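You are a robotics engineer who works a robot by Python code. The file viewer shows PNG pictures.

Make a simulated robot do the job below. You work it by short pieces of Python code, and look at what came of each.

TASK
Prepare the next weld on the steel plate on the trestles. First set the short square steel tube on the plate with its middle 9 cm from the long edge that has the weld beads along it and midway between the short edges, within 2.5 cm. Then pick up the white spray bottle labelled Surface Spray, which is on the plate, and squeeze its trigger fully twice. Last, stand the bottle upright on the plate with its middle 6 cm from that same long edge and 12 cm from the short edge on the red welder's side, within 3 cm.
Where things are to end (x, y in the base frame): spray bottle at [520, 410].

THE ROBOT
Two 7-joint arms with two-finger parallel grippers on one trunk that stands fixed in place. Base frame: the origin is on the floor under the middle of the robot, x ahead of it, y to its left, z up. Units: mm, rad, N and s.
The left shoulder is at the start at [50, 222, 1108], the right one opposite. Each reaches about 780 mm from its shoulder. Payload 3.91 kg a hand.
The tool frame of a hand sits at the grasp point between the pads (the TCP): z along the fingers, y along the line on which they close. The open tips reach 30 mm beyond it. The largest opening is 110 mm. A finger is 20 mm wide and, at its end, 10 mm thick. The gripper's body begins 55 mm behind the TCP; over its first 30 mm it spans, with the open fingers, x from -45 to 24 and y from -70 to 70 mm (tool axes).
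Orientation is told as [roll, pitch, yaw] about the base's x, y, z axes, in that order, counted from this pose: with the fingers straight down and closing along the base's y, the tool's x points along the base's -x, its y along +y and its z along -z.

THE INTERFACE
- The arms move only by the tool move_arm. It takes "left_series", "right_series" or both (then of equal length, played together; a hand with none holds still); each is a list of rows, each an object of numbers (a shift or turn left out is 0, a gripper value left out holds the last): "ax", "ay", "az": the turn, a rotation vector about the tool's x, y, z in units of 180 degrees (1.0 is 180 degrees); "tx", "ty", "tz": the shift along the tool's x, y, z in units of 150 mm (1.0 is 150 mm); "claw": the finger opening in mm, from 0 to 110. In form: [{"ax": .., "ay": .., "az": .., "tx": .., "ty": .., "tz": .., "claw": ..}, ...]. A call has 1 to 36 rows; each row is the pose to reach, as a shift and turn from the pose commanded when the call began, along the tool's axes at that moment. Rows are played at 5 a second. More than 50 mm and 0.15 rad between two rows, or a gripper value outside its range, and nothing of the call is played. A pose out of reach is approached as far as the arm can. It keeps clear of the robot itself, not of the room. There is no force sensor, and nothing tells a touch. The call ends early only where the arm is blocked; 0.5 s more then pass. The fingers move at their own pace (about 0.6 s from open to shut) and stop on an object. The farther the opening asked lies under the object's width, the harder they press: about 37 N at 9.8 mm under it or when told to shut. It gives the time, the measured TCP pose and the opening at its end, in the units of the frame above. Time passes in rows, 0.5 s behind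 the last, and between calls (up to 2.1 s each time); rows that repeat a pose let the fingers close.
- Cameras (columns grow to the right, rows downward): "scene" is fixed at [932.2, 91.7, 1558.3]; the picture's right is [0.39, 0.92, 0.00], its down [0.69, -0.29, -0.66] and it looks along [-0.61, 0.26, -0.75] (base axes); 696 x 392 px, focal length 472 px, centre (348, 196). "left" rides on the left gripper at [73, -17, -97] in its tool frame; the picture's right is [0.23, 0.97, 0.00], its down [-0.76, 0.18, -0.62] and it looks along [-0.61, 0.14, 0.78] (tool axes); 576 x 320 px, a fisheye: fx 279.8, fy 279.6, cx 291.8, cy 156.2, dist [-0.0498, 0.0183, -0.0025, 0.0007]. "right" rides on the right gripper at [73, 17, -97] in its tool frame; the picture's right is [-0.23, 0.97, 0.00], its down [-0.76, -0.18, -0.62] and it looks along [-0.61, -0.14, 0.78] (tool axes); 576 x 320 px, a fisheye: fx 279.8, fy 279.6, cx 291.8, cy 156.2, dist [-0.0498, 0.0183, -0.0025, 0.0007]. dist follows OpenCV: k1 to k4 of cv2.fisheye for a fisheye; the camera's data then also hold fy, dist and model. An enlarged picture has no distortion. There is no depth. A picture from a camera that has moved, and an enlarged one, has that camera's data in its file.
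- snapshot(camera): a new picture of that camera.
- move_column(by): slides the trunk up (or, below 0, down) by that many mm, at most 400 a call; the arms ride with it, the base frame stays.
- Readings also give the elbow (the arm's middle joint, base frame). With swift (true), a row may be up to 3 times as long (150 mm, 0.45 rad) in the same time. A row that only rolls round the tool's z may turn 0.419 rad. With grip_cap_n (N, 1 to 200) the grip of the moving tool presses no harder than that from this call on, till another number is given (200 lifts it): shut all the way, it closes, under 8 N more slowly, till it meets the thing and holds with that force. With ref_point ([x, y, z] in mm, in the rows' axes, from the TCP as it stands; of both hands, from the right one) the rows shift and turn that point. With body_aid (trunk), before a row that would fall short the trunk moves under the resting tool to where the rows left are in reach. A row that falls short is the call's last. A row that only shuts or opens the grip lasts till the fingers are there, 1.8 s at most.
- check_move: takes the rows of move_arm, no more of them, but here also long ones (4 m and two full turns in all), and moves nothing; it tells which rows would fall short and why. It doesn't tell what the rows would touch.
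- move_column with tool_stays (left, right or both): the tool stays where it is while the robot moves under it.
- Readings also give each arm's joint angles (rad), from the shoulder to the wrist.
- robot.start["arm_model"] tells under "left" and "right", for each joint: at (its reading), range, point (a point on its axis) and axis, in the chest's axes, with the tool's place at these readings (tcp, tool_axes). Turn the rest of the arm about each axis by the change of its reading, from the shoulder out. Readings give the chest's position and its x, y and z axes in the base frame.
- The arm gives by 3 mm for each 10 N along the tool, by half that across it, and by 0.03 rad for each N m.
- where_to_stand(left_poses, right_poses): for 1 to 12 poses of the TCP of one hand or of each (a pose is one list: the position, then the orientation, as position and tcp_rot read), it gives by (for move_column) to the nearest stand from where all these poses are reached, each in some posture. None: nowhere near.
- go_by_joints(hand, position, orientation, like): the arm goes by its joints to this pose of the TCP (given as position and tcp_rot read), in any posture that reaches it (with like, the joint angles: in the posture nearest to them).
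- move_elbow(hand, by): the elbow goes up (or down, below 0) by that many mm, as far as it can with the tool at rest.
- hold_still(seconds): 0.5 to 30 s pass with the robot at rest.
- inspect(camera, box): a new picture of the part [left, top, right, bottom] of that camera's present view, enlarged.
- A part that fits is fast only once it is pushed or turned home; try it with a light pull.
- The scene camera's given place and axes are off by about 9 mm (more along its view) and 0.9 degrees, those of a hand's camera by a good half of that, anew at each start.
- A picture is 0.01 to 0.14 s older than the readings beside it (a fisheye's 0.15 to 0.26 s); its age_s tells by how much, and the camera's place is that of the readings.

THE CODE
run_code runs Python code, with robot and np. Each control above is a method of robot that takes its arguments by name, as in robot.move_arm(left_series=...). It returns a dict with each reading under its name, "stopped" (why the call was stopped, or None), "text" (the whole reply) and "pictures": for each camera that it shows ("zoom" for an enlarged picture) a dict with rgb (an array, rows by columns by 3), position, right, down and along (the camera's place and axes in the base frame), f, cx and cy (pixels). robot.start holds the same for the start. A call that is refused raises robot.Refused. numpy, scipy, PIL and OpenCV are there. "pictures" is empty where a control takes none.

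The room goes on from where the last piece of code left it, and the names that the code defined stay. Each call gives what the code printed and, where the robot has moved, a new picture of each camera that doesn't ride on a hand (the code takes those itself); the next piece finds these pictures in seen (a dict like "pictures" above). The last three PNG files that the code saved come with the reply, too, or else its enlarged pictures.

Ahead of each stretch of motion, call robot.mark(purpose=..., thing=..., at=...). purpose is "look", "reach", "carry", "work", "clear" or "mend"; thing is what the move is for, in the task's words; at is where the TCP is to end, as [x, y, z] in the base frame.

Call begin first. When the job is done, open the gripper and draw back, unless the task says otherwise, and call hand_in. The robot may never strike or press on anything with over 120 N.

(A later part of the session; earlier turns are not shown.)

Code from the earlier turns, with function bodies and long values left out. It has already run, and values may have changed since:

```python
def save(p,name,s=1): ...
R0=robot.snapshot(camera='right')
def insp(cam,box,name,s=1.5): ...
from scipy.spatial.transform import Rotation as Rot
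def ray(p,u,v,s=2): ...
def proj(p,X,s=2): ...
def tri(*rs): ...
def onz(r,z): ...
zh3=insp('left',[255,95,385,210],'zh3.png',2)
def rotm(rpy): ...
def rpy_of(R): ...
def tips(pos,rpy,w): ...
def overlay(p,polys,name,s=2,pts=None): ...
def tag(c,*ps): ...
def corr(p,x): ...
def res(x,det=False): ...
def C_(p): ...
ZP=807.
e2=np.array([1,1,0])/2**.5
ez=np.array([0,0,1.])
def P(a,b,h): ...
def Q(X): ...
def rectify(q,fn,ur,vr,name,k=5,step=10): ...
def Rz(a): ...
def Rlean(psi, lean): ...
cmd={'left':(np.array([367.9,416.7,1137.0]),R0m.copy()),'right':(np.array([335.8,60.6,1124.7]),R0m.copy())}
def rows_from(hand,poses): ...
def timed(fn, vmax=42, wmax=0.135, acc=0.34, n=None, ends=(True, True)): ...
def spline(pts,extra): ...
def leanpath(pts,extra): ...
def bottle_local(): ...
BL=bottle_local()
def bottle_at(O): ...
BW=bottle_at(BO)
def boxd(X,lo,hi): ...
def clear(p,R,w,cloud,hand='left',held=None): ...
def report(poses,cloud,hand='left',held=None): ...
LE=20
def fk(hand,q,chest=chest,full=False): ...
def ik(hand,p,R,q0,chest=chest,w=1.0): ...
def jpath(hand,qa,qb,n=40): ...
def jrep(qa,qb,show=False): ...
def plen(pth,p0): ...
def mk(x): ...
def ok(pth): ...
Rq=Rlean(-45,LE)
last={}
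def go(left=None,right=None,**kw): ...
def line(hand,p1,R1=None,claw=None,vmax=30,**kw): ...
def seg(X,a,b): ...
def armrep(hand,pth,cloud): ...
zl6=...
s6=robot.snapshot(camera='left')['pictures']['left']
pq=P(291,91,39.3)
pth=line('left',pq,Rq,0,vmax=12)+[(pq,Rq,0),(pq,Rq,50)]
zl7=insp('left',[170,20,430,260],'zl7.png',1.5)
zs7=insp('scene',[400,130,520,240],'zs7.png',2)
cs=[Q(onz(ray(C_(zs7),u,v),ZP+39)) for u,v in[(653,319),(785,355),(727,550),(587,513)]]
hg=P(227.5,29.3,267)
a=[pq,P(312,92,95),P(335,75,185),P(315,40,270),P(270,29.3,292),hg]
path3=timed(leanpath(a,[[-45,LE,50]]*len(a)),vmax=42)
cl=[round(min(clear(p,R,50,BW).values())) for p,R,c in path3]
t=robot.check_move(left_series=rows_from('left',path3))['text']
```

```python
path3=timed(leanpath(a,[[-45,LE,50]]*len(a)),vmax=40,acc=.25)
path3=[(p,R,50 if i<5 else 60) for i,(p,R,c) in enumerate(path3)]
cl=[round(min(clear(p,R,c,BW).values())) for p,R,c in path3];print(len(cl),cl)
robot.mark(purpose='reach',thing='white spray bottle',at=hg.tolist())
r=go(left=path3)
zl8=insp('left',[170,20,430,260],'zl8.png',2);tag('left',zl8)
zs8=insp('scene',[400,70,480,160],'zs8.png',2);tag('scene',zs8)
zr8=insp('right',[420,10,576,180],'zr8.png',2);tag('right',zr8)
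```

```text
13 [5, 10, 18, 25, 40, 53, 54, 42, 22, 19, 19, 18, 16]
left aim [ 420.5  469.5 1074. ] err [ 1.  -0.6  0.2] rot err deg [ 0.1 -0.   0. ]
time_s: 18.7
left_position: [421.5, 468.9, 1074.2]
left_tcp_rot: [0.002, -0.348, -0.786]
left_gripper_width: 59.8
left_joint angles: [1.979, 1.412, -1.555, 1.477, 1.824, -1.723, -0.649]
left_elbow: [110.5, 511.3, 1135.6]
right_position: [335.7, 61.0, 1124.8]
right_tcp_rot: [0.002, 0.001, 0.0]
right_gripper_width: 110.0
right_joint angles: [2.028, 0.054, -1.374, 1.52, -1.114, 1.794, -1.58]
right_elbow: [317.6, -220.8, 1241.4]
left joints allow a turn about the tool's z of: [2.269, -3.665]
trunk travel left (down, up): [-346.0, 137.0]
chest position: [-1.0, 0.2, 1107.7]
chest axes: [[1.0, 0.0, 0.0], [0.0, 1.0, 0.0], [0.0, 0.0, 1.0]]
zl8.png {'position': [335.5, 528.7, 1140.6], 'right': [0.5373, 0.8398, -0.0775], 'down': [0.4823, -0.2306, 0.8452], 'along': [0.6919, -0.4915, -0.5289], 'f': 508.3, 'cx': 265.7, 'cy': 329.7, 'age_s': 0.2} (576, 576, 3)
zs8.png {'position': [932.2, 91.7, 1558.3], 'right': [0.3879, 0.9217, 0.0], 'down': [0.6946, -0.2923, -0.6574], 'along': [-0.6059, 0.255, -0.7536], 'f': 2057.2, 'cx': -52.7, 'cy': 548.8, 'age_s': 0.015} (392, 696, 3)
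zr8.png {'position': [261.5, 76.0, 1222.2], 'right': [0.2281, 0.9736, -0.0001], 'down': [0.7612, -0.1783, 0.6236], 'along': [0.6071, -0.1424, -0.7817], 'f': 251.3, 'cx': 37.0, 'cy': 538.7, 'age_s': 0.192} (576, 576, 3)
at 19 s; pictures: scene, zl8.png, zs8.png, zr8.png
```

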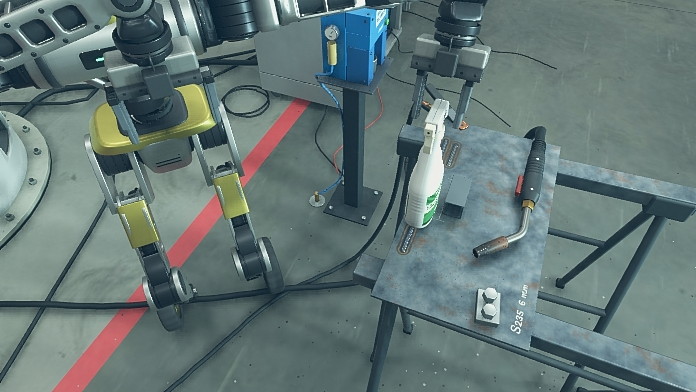

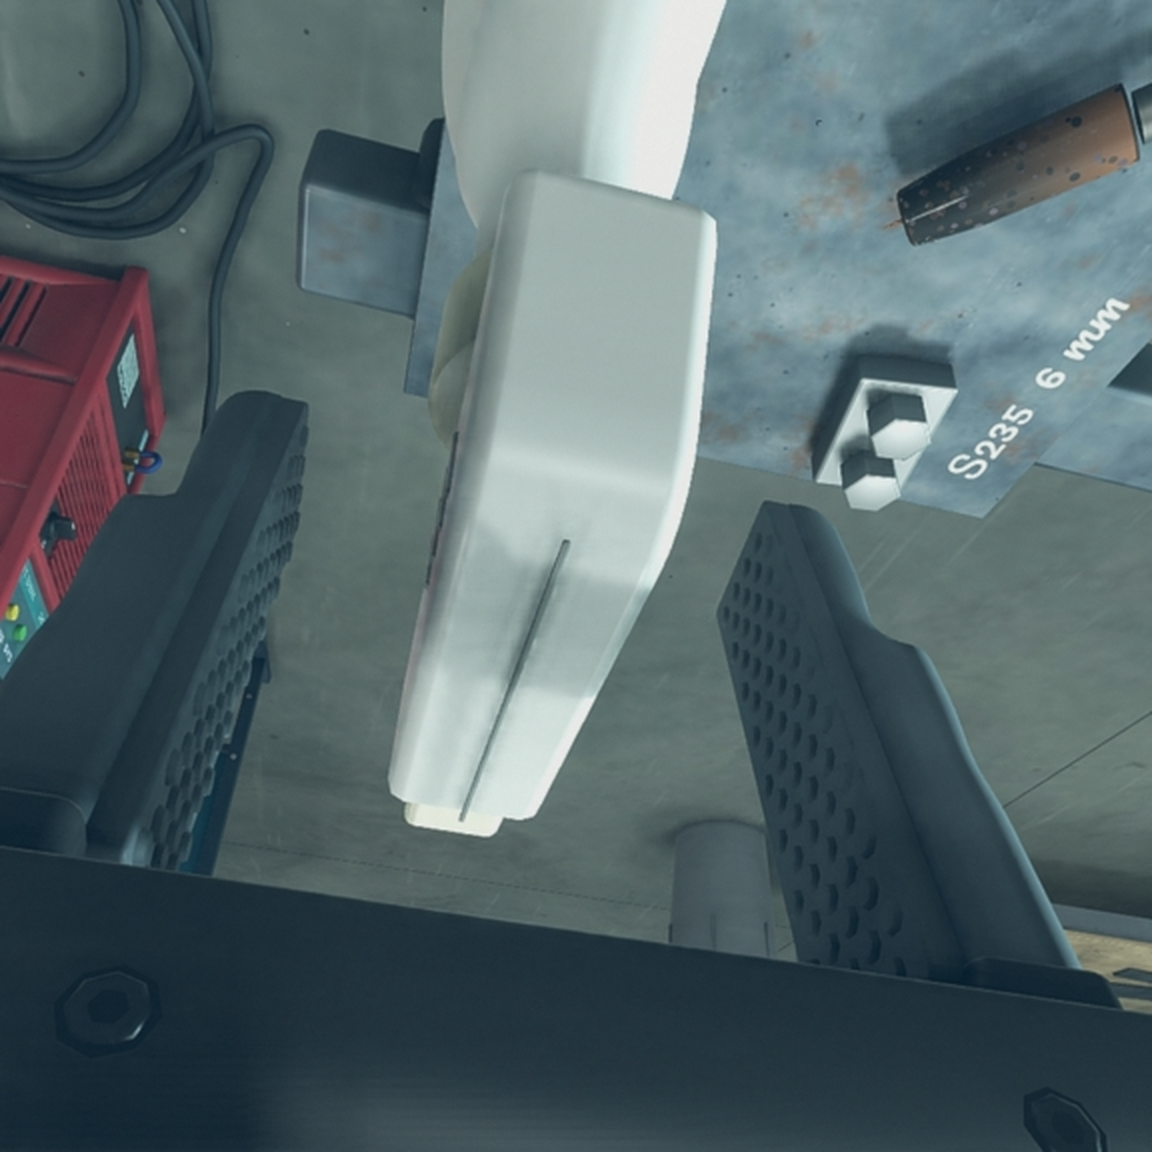

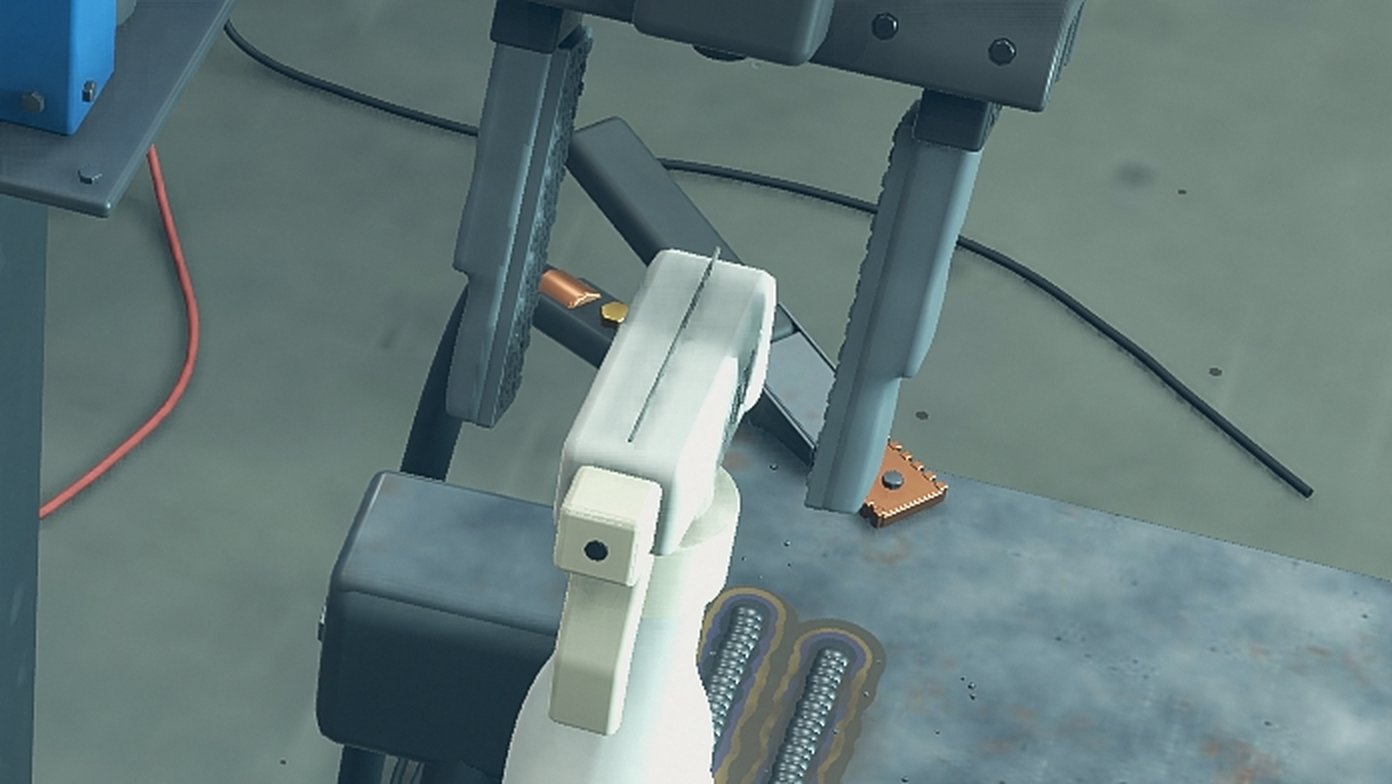

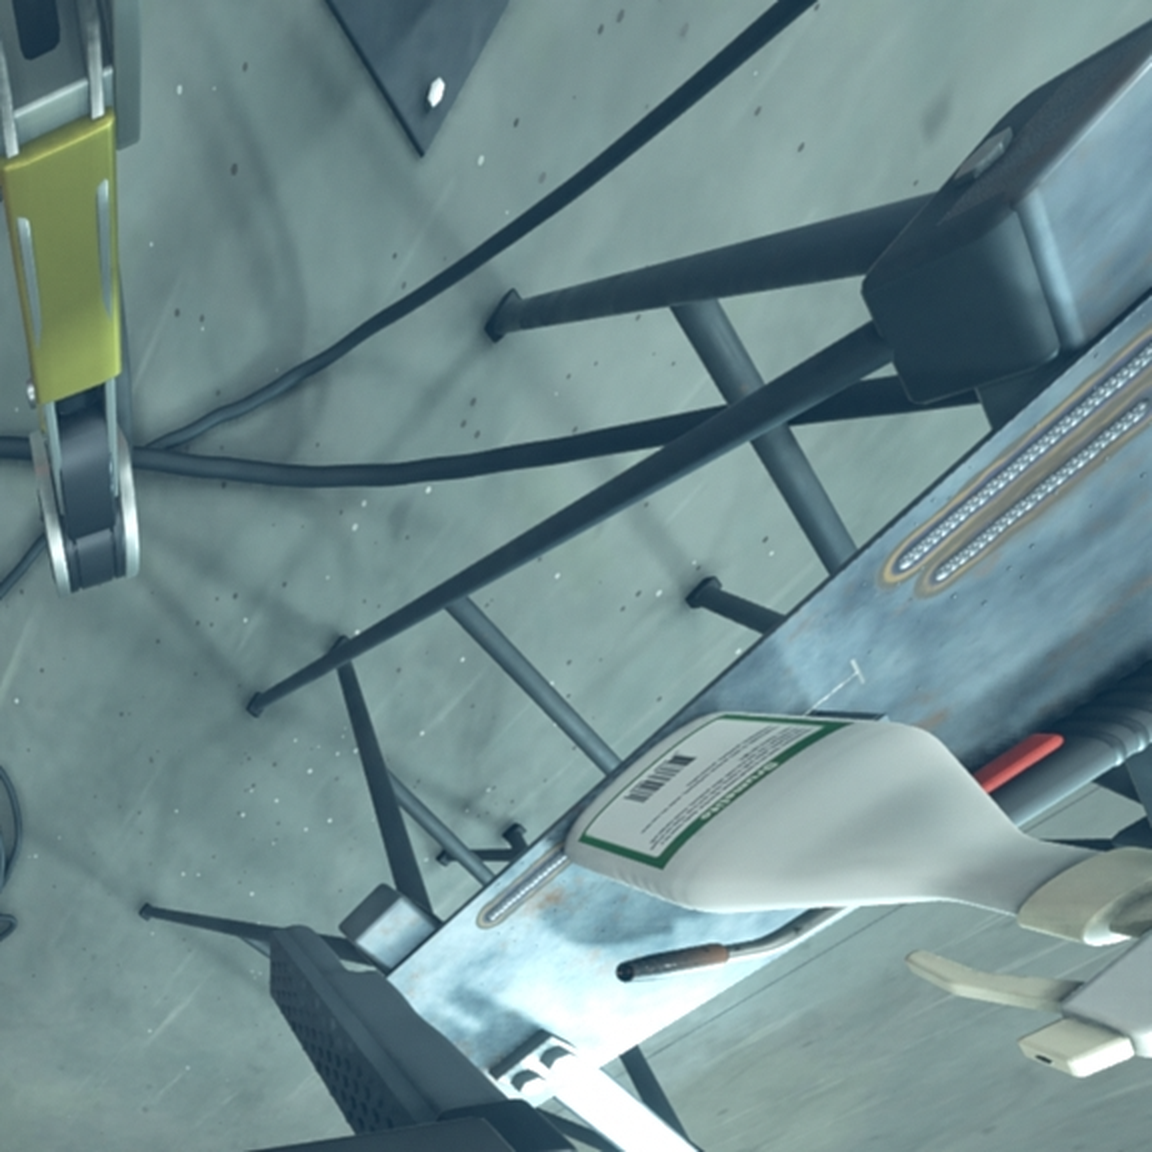

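```python
q=C_(zl8)
s1_=tri(ray(q,463,820),ray(C_(zs8),629,441),ray(C_(zh3),307,934));s2_=tri(ray(q,567,542),ray(C_(zs8),717,249),ray(C_(zh3),966,618))
print(Q(s1_[0]),s1_[1],Q(s2_[0]),s2_[1],'tcp',Q(last['left_position']))
print(Q(onz(ray(q,463,820),ZP+269.2)),Q(onz(ray(q,567,542),ZP+265.8)))
print(proj(q,tips(last['left_position'],last['left_tcp_rot'],59.8)))
# right hand: fingers level, pointing along e2, camera below
Rr=np.c_[-ez,np.cross(e2,-ez),e2];print(Rr*100,rpy_of(Rr)*100)
from scipy.spatial.transform import Slerp
def slerp(Ra,Rb,s): return Ra@Rot.from_rotvec(Rot.from_matrix(Ra.T@Rb).as_rotvec()*s).as_matrix()
for S in[(125,25),(125,10),(135,20),(120,35)]:
    tp=P(S[0]-14,S[1]-12,200+35);pr=tp-75*e2
    p0,R0_=cmd['right']
    pth=timed(lambda s:(p0+(pr-p0)*s,slerp(R0_,Rr,s),90))+[(tp,Rr,90)]
    q_,e=ik('right',tp,Rr,np.array(last['right_joint angles']),w=.5)
    print(S,tp,len(pth),robot.check_move(right_series=rows_from('right',pth))['text'],q_.round(2).tolist(),round(e,1),fk('right',q_,full=True)[2][3])
```

```text
[180.7  28.2 269.1] [0.4, 0.1, 0.3] [245.9  28.1 265.8] [0.5, 0.3, 0.4] tcp [226.4  29.6 267.2]
[181.1  27.8 269.2] [246.1  27.5 265.8]
[[316.4 541.4]
 [332.1 410.9]
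 [722.3 621.3]
 [772.6 505.7]]
solution.py:74: UserWarning: Gimbal lock detected. Setting third angle to zero since it is not possible to uniquely determine all angles.
[[  -0.   -70.7   70.7]
 [  -0.    70.7   70.7]
 [-100.     0.     0. ]] [  78.5 -157.1    0. ]
(125, 25) [ 491.4  375.6 1042. ] 17 right hand would fall short: row 14, 15, 16, 17 (row 14: joint 2, 5 at its end (1 is at the shoulder); short by 11.0 mm and 0.052 rad; no clear posture reaches the last pose from here; with body_aid the robot looks for a place from which the rows are in reach) [1.66, -0.39, -1.71, 1.09, -2.85, 0.61, -1.61] 73.5 [ 316.7  -90.4 1129.1]
(125, 10) [ 480.8  365.  1042. ] 17 right hand would fall short: row 14, 15, 16, 17 (row 14: joint 2, 5 at its end (1 is at the shoulder); short by 9.0 mm and 0.052 rad; no clear posture reaches the last pose from here; with body_aid the robot looks for a place from which the rows are in reach) [1.72, -0.39, -1.77, 1.15, -2.85, 0.67, -1.51] 67.5 [ 315.3  -90.6 1142.9]
(135, 20) [ 480.8  379.1 1042. ] 17 right hand would fall short: row 14, 15, 16, 17 (row 14: joint 2, 5 at its end (1 is at the shoulder); short by 11.0 mm and 0.07 rad; no clear posture reaches the last pose from here; with body_aid the robot looks for a place from which the rows are in reach) [1.68, -0.39, -1.72, 1.13, -2.85, 0.64, -1.58] 75.4 [ 316.3  -90.4 1133. ]
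(120, 35) [ 502.   379.1 1042. ] 17 right hand would fall short: row 14, 15, 16, 17 (row 14: joint 2, 5 at its end (1 is at the shoulder); short by 11.0 mm and 0.07 rad; no clear posture reaches the last pose from here; with body_aid the robot looks for a place from which the rows are in reach) [1.63, -0.39, -1.68, 1.05, -2.85, 0.57, -1.67] 75.8 [ 317.2  -90.3 1120.1]
at 19 s; pictures: scene
```

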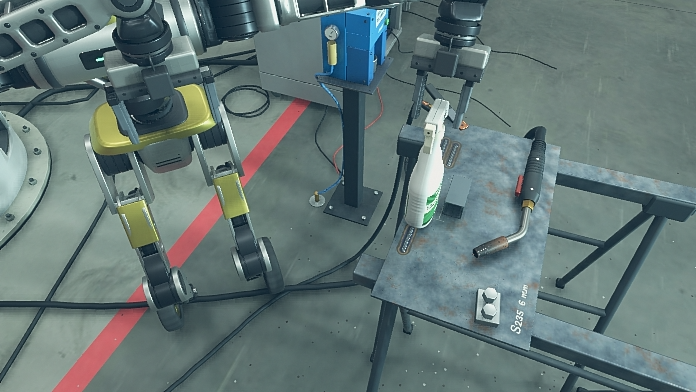

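```python
import warnings;warnings.filterwarnings('ignore')
def axes(al): 
    a=np.radians(al);ap=np.array([np.cos(a),np.sin(a),0]);bk=np.array([-np.sin(a),np.cos(a),0]);return ap,bk  # approach, bottle's rear
def Rright(al,be):
    ap,bk=axes(al);b=np.radians(be);zt_=ap*np.cos(b)-ez*np.sin(b);return np.c_[np.cross(bk,zt_),bk,zt_]
LIFT=45
def rightpose(S,al,be,off=-14):
    ap,bk=axes(al);R=Rright(al,be);c=np.array([S[0],S[1],ZP+LIFT+201])+off*bk
    return c-12*R[:,2],R
out=[]
for al in(45,60,70,80):
  for be in(0,12,22):
    best=None
    cand=sorted([(np.hypot(x-519,y-412)+np.hypot(x-424,y-465),x,y) for x in range(420,541,20) for y in range(260,381,15)])
    for dd,x,y in cand:
        tp,R=rightpose((x,y),al,be);w=tp-190*R[:,2]
        if np.hypot(np.hypot(w[0]-50,w[2]-1107)-282,w[1]+125)>289: continue
        pr=tp-60*R[:,2];p0,R0_=cmd['right']
        pth=timed(lambda s:(p0+(pr-p0)*s,slerp(R0_,R,s),90))+[(tp,R,90),(tp+12*R[:,1],R,90),(tp+10*R[:,2]-12*R[:,1],R,90)]
        t=robot.check_move(right_series=rows_from('right',pth))['text']
        if 'fall short' not in t:
            q_,e=ik('right',tp,R,np.array(last['right_joint angles']),w=.5);best=(round(dd),x,y,q_.round(2).tolist(),round(e,1));break
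    print(al,be,best)
```

```text
45 0 None
45 12 (283, 480, 305, [1.7, -0.25, -1.74, 1.35, -2.85, 0.78, -1.55], np.float64(0.0))
45 22 (283, 480, 305, [1.79, -0.28, -1.73, 1.28, -2.46, 0.75, -1.77], np.float64(0.0))
60 0 (258, 500, 320, [1.1, -0.28, -1.13, 1.15, -2.85, 0.33, -2.56], np.float64(0.0))
60 12 (228, 480, 335, [1.53, -0.26, -1.56, 1.16, -2.66, 0.43, -2.06], np.float64(0.0))
60 22 (255, 480, 320, [1.72, -0.25, -1.68, 1.17, -2.19, 0.46, -2.25], np.float64(0.0))
70 0 (217, 440, 350, [1.19, -0.28, -1.31, 1.19, -2.76, 0.24, -2.45], np.float64(0.0))
70 12 (228, 480, 335, [1.62, -0.26, -1.68, 1.06, -2.09, 0.15, -2.51], np.float64(0.0))
70 22 (241, 440, 335, [1.71, -0.26, -1.67, 1.19, -1.96, 0.37, -2.53], np.float64(0.0))
80 0 (217, 440, 350, [1.5, -0.27, -1.68, 1.06, -2.12, -0.13, -2.61], np.float64(0.0))
80 12 (232, 420, 350, [1.66, -0.26, -1.72, 1.16, -1.57, 0.08, -2.99], np.float64(1.3))
80 22 None
at 19 s; pictures: scene
```

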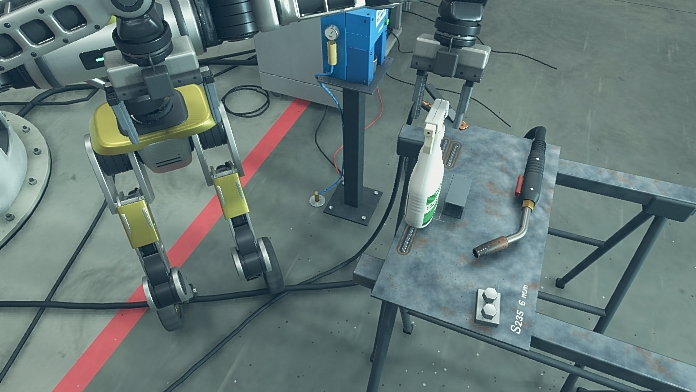

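```python
hg=P(227.5,28.2,267)
robot.mark(purpose='reach',thing='white spray bottle',at=hg.tolist())
r=go(left=[(hg,Rq,40),(hg,Rq,0)])
zl9=insp('left',[170,20,430,260],'zl9.png',1.5);tag('left',zl9)
zs9=insp('scene',[380,70,480,240],'zs9.png',2);tag('scene',zs9)
```

```text
left aim [ 419.7  468.7 1074. ] err [-1.6  1.   1.2] rot err deg [0.3 0.1 0.2]
time_s: 19.8
left_position: [418.1, 469.7, 1075.2]
left_tcp_rot: [0.002, -0.344, -0.783]
left_gripper_width: 24.4
left_joint angles: [1.979, 1.417, -1.553, 1.485, 1.822, -1.724, -0.644]
left_elbow: [108.1, 513.4, 1135.3]
right_position: [335.8, 61.3, 1124.7]
right_tcp_rot: [0.002, 0.001, 0.0]
right_gripper_width: 110.0
right_joint angles: [2.028, 0.054, -1.374, 1.518, -1.114, 1.794, -1.58]
right_elbow: [317.6, -220.8, 1241.4]
left joints allow a turn about the tool's z of: [2.269, -3.665]
trunk travel left (down, up): [-349.0, 133.0]
chest position: [-0.9, 0.4, 1107.7]
chest axes: [[1.0, 0.0, -0.0002], [0.0, 1.0, -0.0003], [0.0002, 0.0003, 1.0]]
zl9.png {'position': [335.5, 529.4, 1140.6], 'right': [0.5359, 0.8408, -0.0753], 'down': [0.4818, -0.2315, 0.8451], 'along': [0.6932, -0.4892, -0.5293], 'f': 508.3, 'cx': 265.7, 'cy': 329.7, 'age_s': 0.195} (576, 576, 3)
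zs9.png {'position': [932.2, 91.7, 1558.3], 'right': [0.3879, 0.9217, 0.0], 'down': [0.6946, -0.2923, -0.6574], 'along': [-0.6059, 0.255, -0.7536], 'f': 1089.1, 'cx': 158.9, 'cy': 290.5, 'age_s': 0.043} (392, 696, 3)
at 20 s; pictures: scene, zl9.png, zs9.png
```

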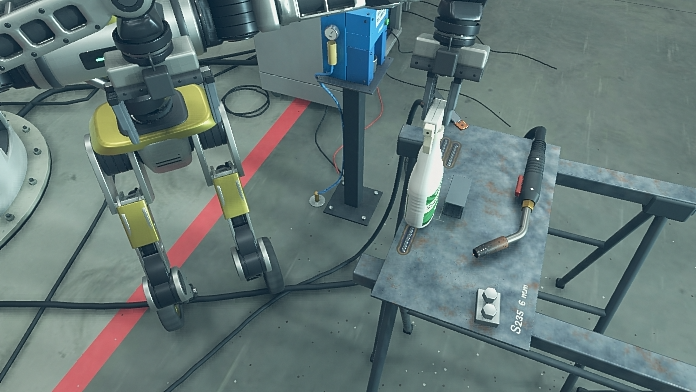

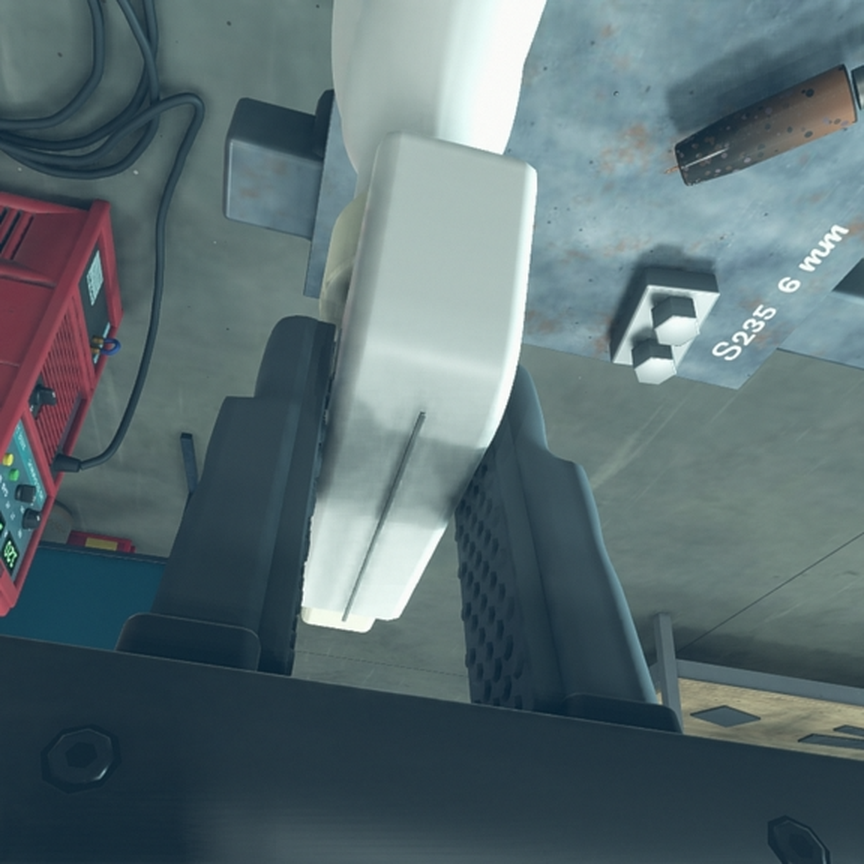

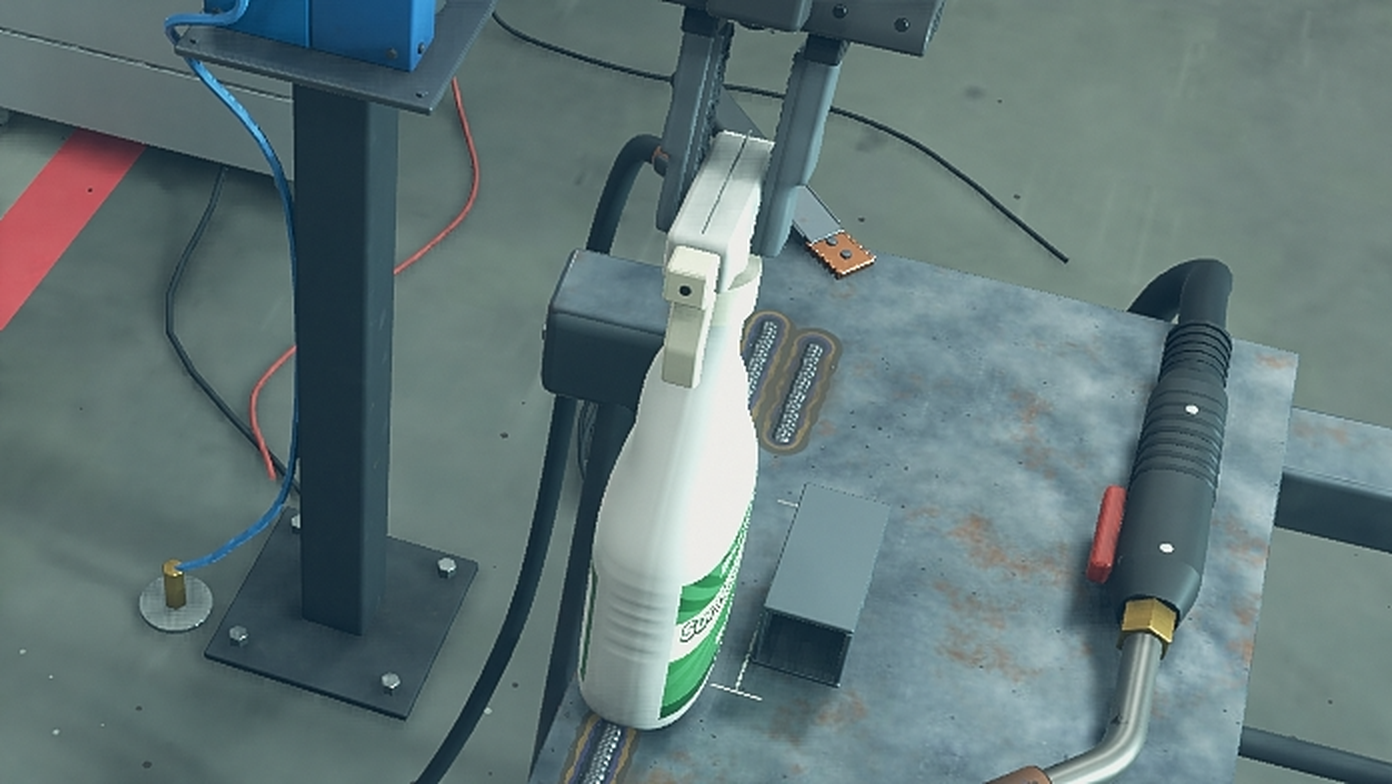

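```python
AL,BE=60,15;S=np.array([480.,325.]);ap,bk=axes(AL)
goff=hg-P(222,28.2,0)   # TCP from the bottle's foot
hs=np.array([S[0],S[1],ZP+LIFT])+Rz(AL-45)@goff;Rs=Rlean(AL-90,LE)
tp,Rr=rightpose(S,AL,BE,off=-15);pr=tp-55*Rr[:,2]
p0,R0_=cmd['right']
pR=timed(lambda s:(p0+(pr-p0)*s,slerp(R0_,Rr,s),86),vmax=35,wmax=.125,acc=.25)
a=[hg,hg+[-1,-2,22],hg+[8,-28,43],hs];b=[[-45,LE,0],[-45,LE,0],[-43,LE,0],[AL-90,LE,0]]
pL=timed(leanpath(a,b),vmax=30,acc=.12,n=len(pR))
pR=[(p,R,110 if i<4 else 86) for i,(p,R,c) in enumerate(pR)]
def bottle_in_hand(p,R):
    Rb=R@Rq.T;return p+(bottle_at(P(222,28.2,0))-hg)@Rb.T
print(len(pR),[round(min(clear(p,R,c,bottle_in_hand(l[0],l[1]),'right').values())) for (p,R,c),l in zip(pR,pL)])
print([np.round(Q(l[0])-Q(hg)).tolist() for l in pL[:7]])
t=robot.check_move(left_series=rows_from('left',pL+[pL[-1]]*3),right_series=rows_from('right',pR+[(tp,Rr,86),(tp+14*bk,Rr,86),(tp+10*Rr[:,2]-8*bk,Rr,86)]))['text'];print(t)
if 'fall short' not in t:
    robot.mark(purpose='carry',thing='white spray bottle',at=hs.tolist())
    r=go(left=pL,right=pR)
    zl10=insp('left',[170,20,430,260],'zl10.png',1.5);tag('left',zl10)
    zr10=insp('right',[170,0,430,260],'zr10.png',2);tag('right',zr10)
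    zs10=insp('scene',[290,70,440,270],'zs10.png',2);tag('scene',zs10)
```

```text
18 [305, 298, 286, 270, 261, 238, 213, 187, 163, 141, 117, 93, 73, 55, 41, 32, 26, 23]
[[0.0, -0.0, 1.0], [0.0, -0.0, 4.0], [0.0, -1.0, 10.0], [-0.0, -2.0, 18.0], [-3.0, -3.0, 27.0], [-11.0, -7.0, 36.0], [-22.0, -13.0, 42.0]]
every row is in reach
left aim [ 475.2  327.8 1119. ] err [-1.1  0.1  2. ] rot err deg [ 0.1  0.1 -0.1]
right aim [ 460.6  261.5 1070.3] err [ 0.3 -0.6  1.7] rot err deg [-0.1  0.  -0.2]
time_s: 24.0
left_position: [474.1, 327.9, 1121.0]
left_tcp_rot: [0.0, -0.347, -0.526]
left_gripper_width: 24.4
left_joint angles: [2.03, 1.1, -1.538, 1.59, 1.798, -1.655, 0.019]
left_elbow: [184.5, 476.2, 1178.2]
right_position: [460.9, 260.9, 1072.0]
right_tcp_rot: [-0.003, -1.307, 1.047]
right_gripper_width: 86.0
right_joint angles: [1.681, -0.059, -1.635, 1.501, -2.616, 0.539, -1.899]
right_elbow: [342.3, -184.1, 1137.3]
left joints allow a turn about the tool's z of: [2.967, -2.967]
right joints allow a turn about the tool's z of: [2.618, -1.745]
trunk travel left (down, up): [-349.0, 133.0]
chest position: [0.7, 0.0, 1104.7]
chest axes: [[1.0, 0.0, -0.0006], [0.0, 1.0, -0.0004], [0.0006, 0.0004, 1.0]]
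zl10.png {'position': [379.0, 366.1, 1186.6], 'right': [0.3034, 0.9494, -0.0821], 'down': [0.5234, -0.094, 0.8469], 'along': [0.7963, -0.2999, -0.5254], 'f': 508.3, 'cx': 265.7, 'cy': 329.7, 'age_s': 0.21} (576, 576, 3)
zr10.png {'position': [387.7, 171.6, 1027.4], 'right': [-0.814, 0.5381, 0.2188], 'down': [-0.0484, -0.4382, 0.8976], 'along': [0.5789, 0.7201, 0.3827], 'f': 489.5, 'cx': 265.6, 'cy': 356.4, 'age_s': 0.202} (576, 576, 3)
zs10.png {'position': [932.2, 91.7, 1558.3], 'right': [0.3879, 0.9217, 0.0], 'down': [0.6946, -0.2923, -0.6574], 'along': [-0.6059, 0.255, -0.7536], 'f': 925.7, 'cx': 314.7, 'cy': 247.0, 'age_s': 0.024} (392, 696, 3)
at 24 s; pictures: scene, zl10.png, zr10.png, zs10.png
```

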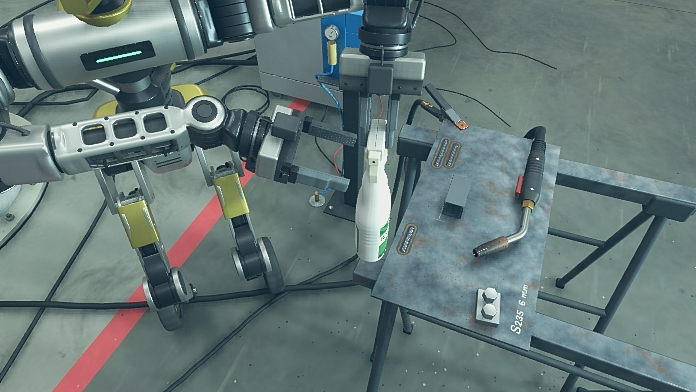

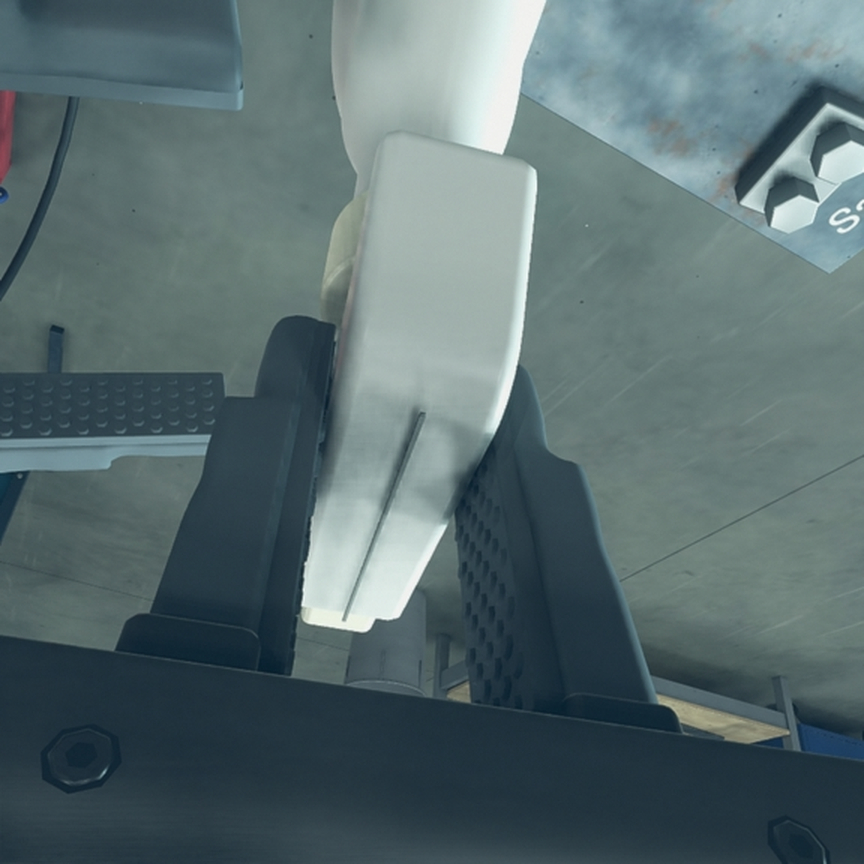

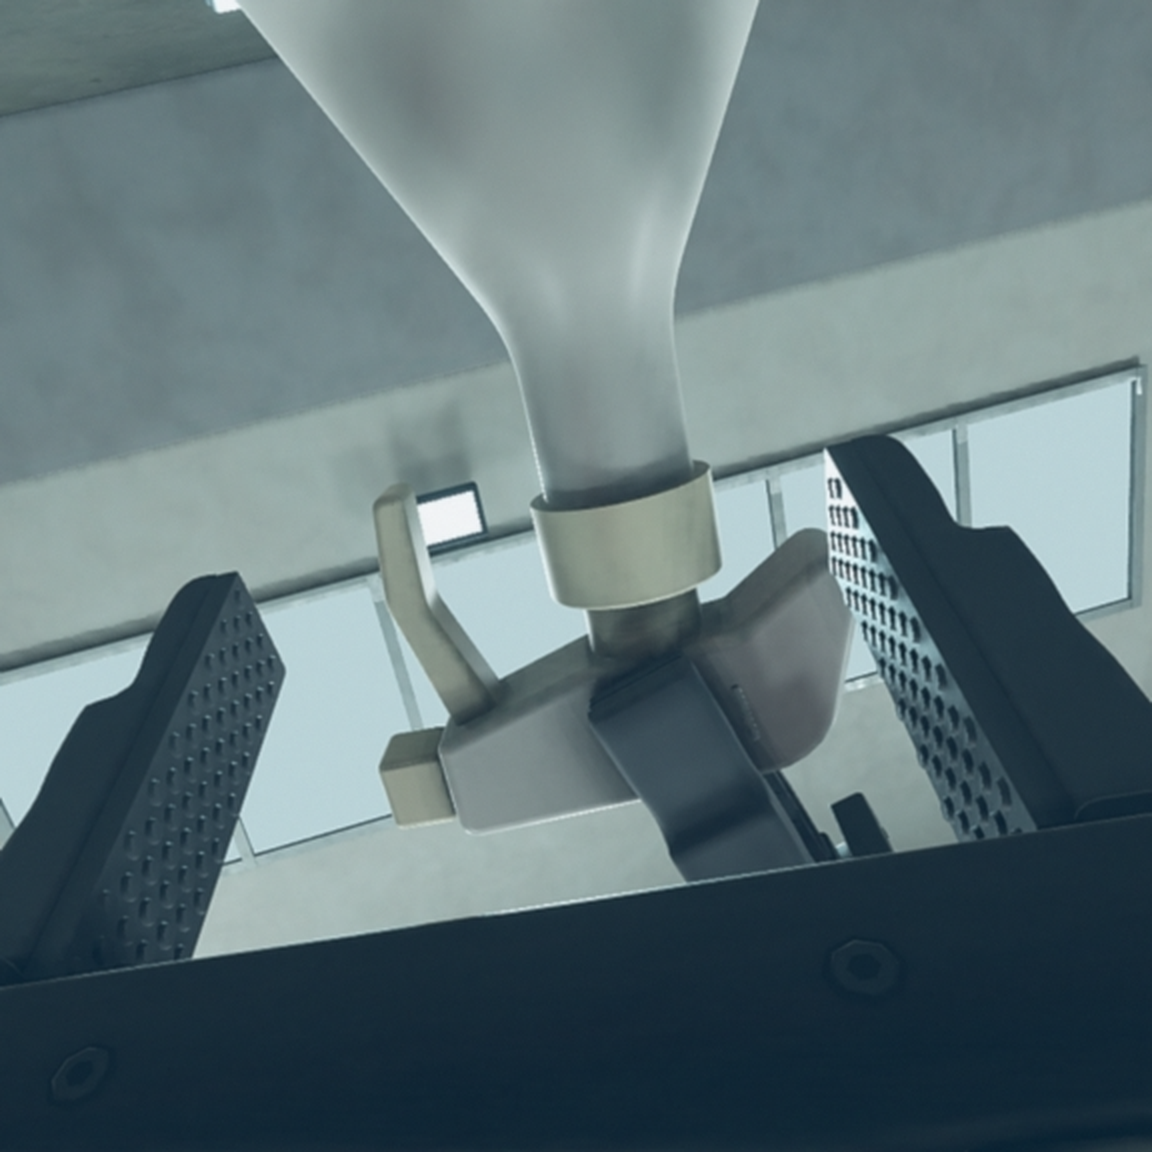

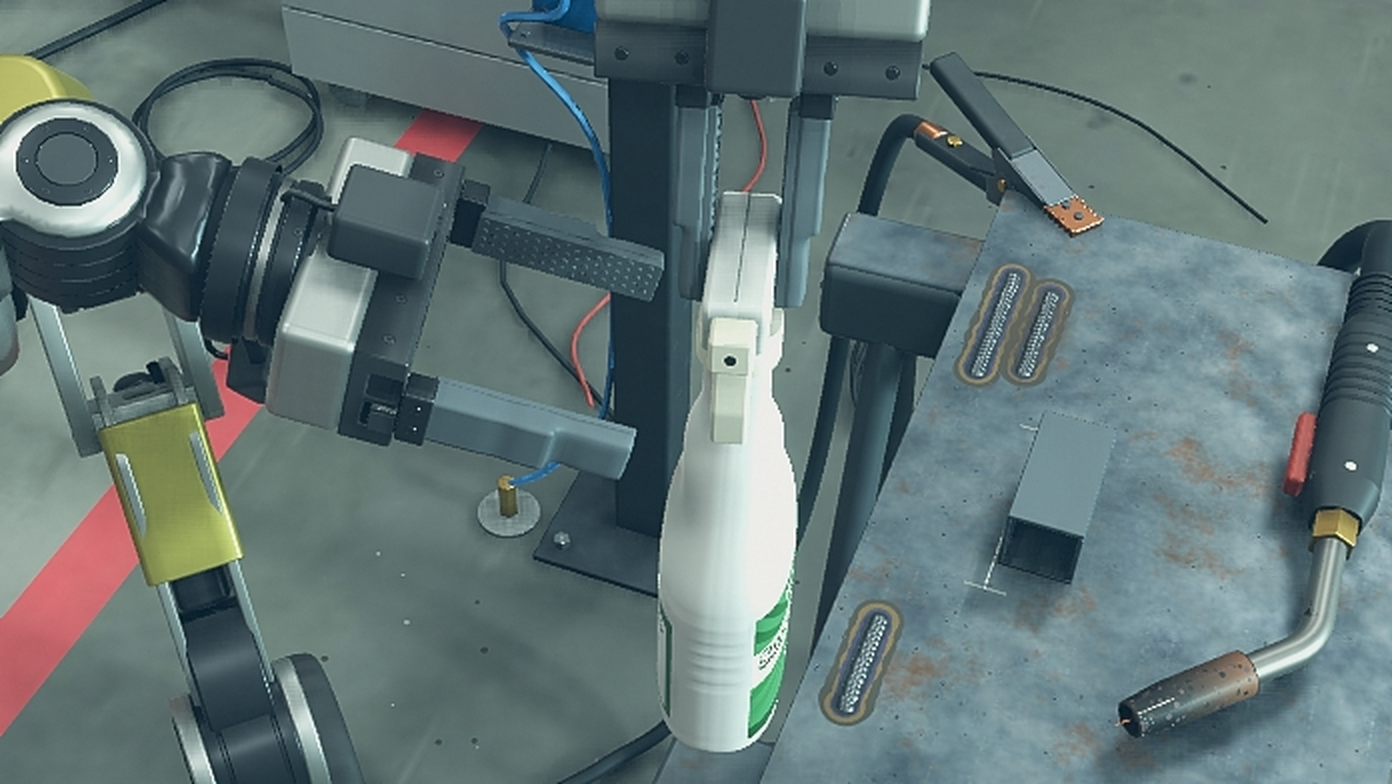

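```python
SO=np.array([S[0],S[1],ZP+LIFT])
def PB(a,b,h): return SO+a*bk+b*ap+h*ez
def QB(X): X=np.array(X)-SO;return np.array([X@bk,X@ap,X@ez])
def side(name,b=0,k=8):
    zz=robot.inspect(camera='right',box=[210,50,400,230])['pictures']['zoom'];tag('right',zz)
    return rectify(C_(zz),lambda u,v:PB(u,b,v),(-75,55),(170,280),name,k),zz
im,zz0=side('side0.png',0)
im,_=side('side0b.png',-6.5)
print(QB(last['left_position']),QB(last['right_position']))
```

```text
[  6.6  -0.4 269. ] [-15.5 -65.1 220. ]
at 24 s; pictures: side0.png, side0b.png
```

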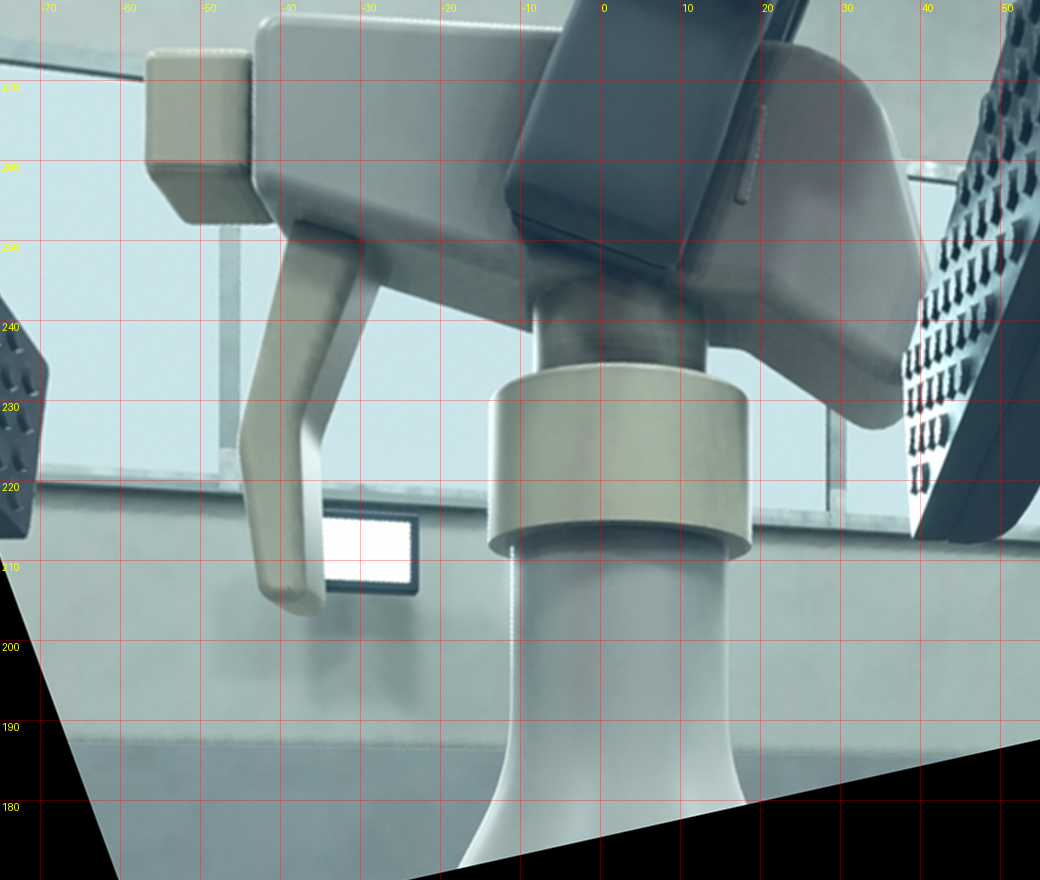

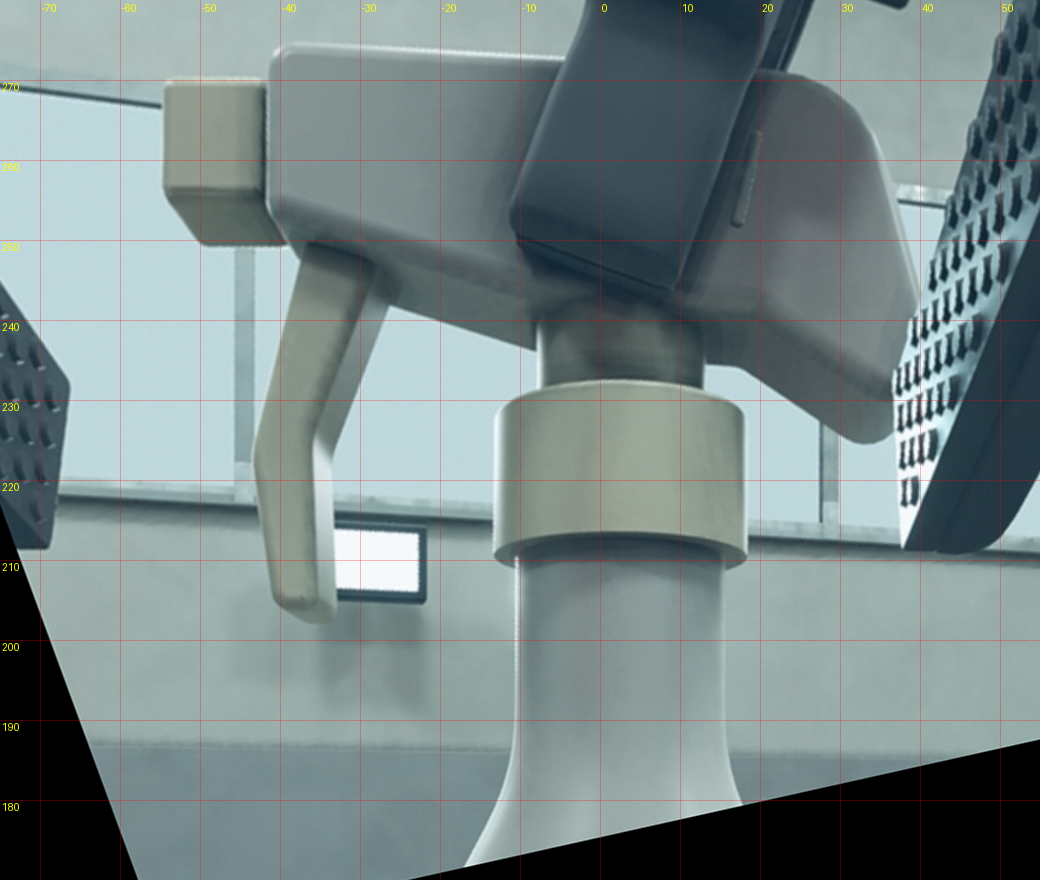

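```python
q=C_(zr10)
tR=tips(last['right_position'],last['right_tcp_rot'],86);tL=tips(last['left_position'],last['left_tcp_rot'],24.4)
print('right tips',proj(q,tR),'seen (286,672) (237,572) (830,570) (826,447)')
print('left tips',proj(q,tL),[QB(t) for t in tL])
print('cam by nominal',np.array(last['right_position'])+rotm(last['right_tcp_rot'])@[73,17,-97],zr10['position'],cmd['right'][0]+cmd['right'][1]@[73,17,-97])
zs11=insp('scene',[335,105,405,200],'zs11.png',2);tag('scene',zs11)
print('scene: right tips',proj(C_(zs11),tR),'left tips',proj(C_(zs11),tL))
overlay(C_(zs11),[],'zs11.png',2,np.r_[tR,tL]);overlay(q,[],'zr10.png',2,np.r_[tR,tL])
```

```text
right tips [[263.1 666.4]
 [210.7 561.1]
 [800.5 561. ]
 [792.4 436.9]] seen (286,672) (237,572) (830,570) (826,447)
left tips [[569.4 690.6]
 [665.  637.2]
 [571.7 644.7]
 [656.5 596.1]] [array([-13. , -12.7, 244.2]), array([  5.8, -12.6, 237.4]), array([-13.1,  11.7, 244.2]), array([  5.7,  11.8, 237.4])]
cam by nominal [ 389.6  172.  1026.8] [ 387.7  171.6 1027.4] [ 389.6  172.4 1024.9]
zs11.png {'position': [932.2, 91.7, 1558.3], 'right': [0.3879, 0.9217, 0.0], 'down': [0.6946, -0.2923, -0.6574], 'along': [-0.6059, 0.255, -0.7536], 'f': 1948.9, 'cx': 257.2, 'cy': 375.5, 'age_s': 0.024} (392, 696, 3)
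scene: right tips [[522.9 606.1]
 [493.8 679. ]
 [579.8 270.8]
 [551.8 344.9]] left tips [[673.  338.9]
 [682.3 295.3]
 [812.9 350.2]
 [818.7 306.2]]
at 24 s; pictures: zs11.png, zr10.png
```

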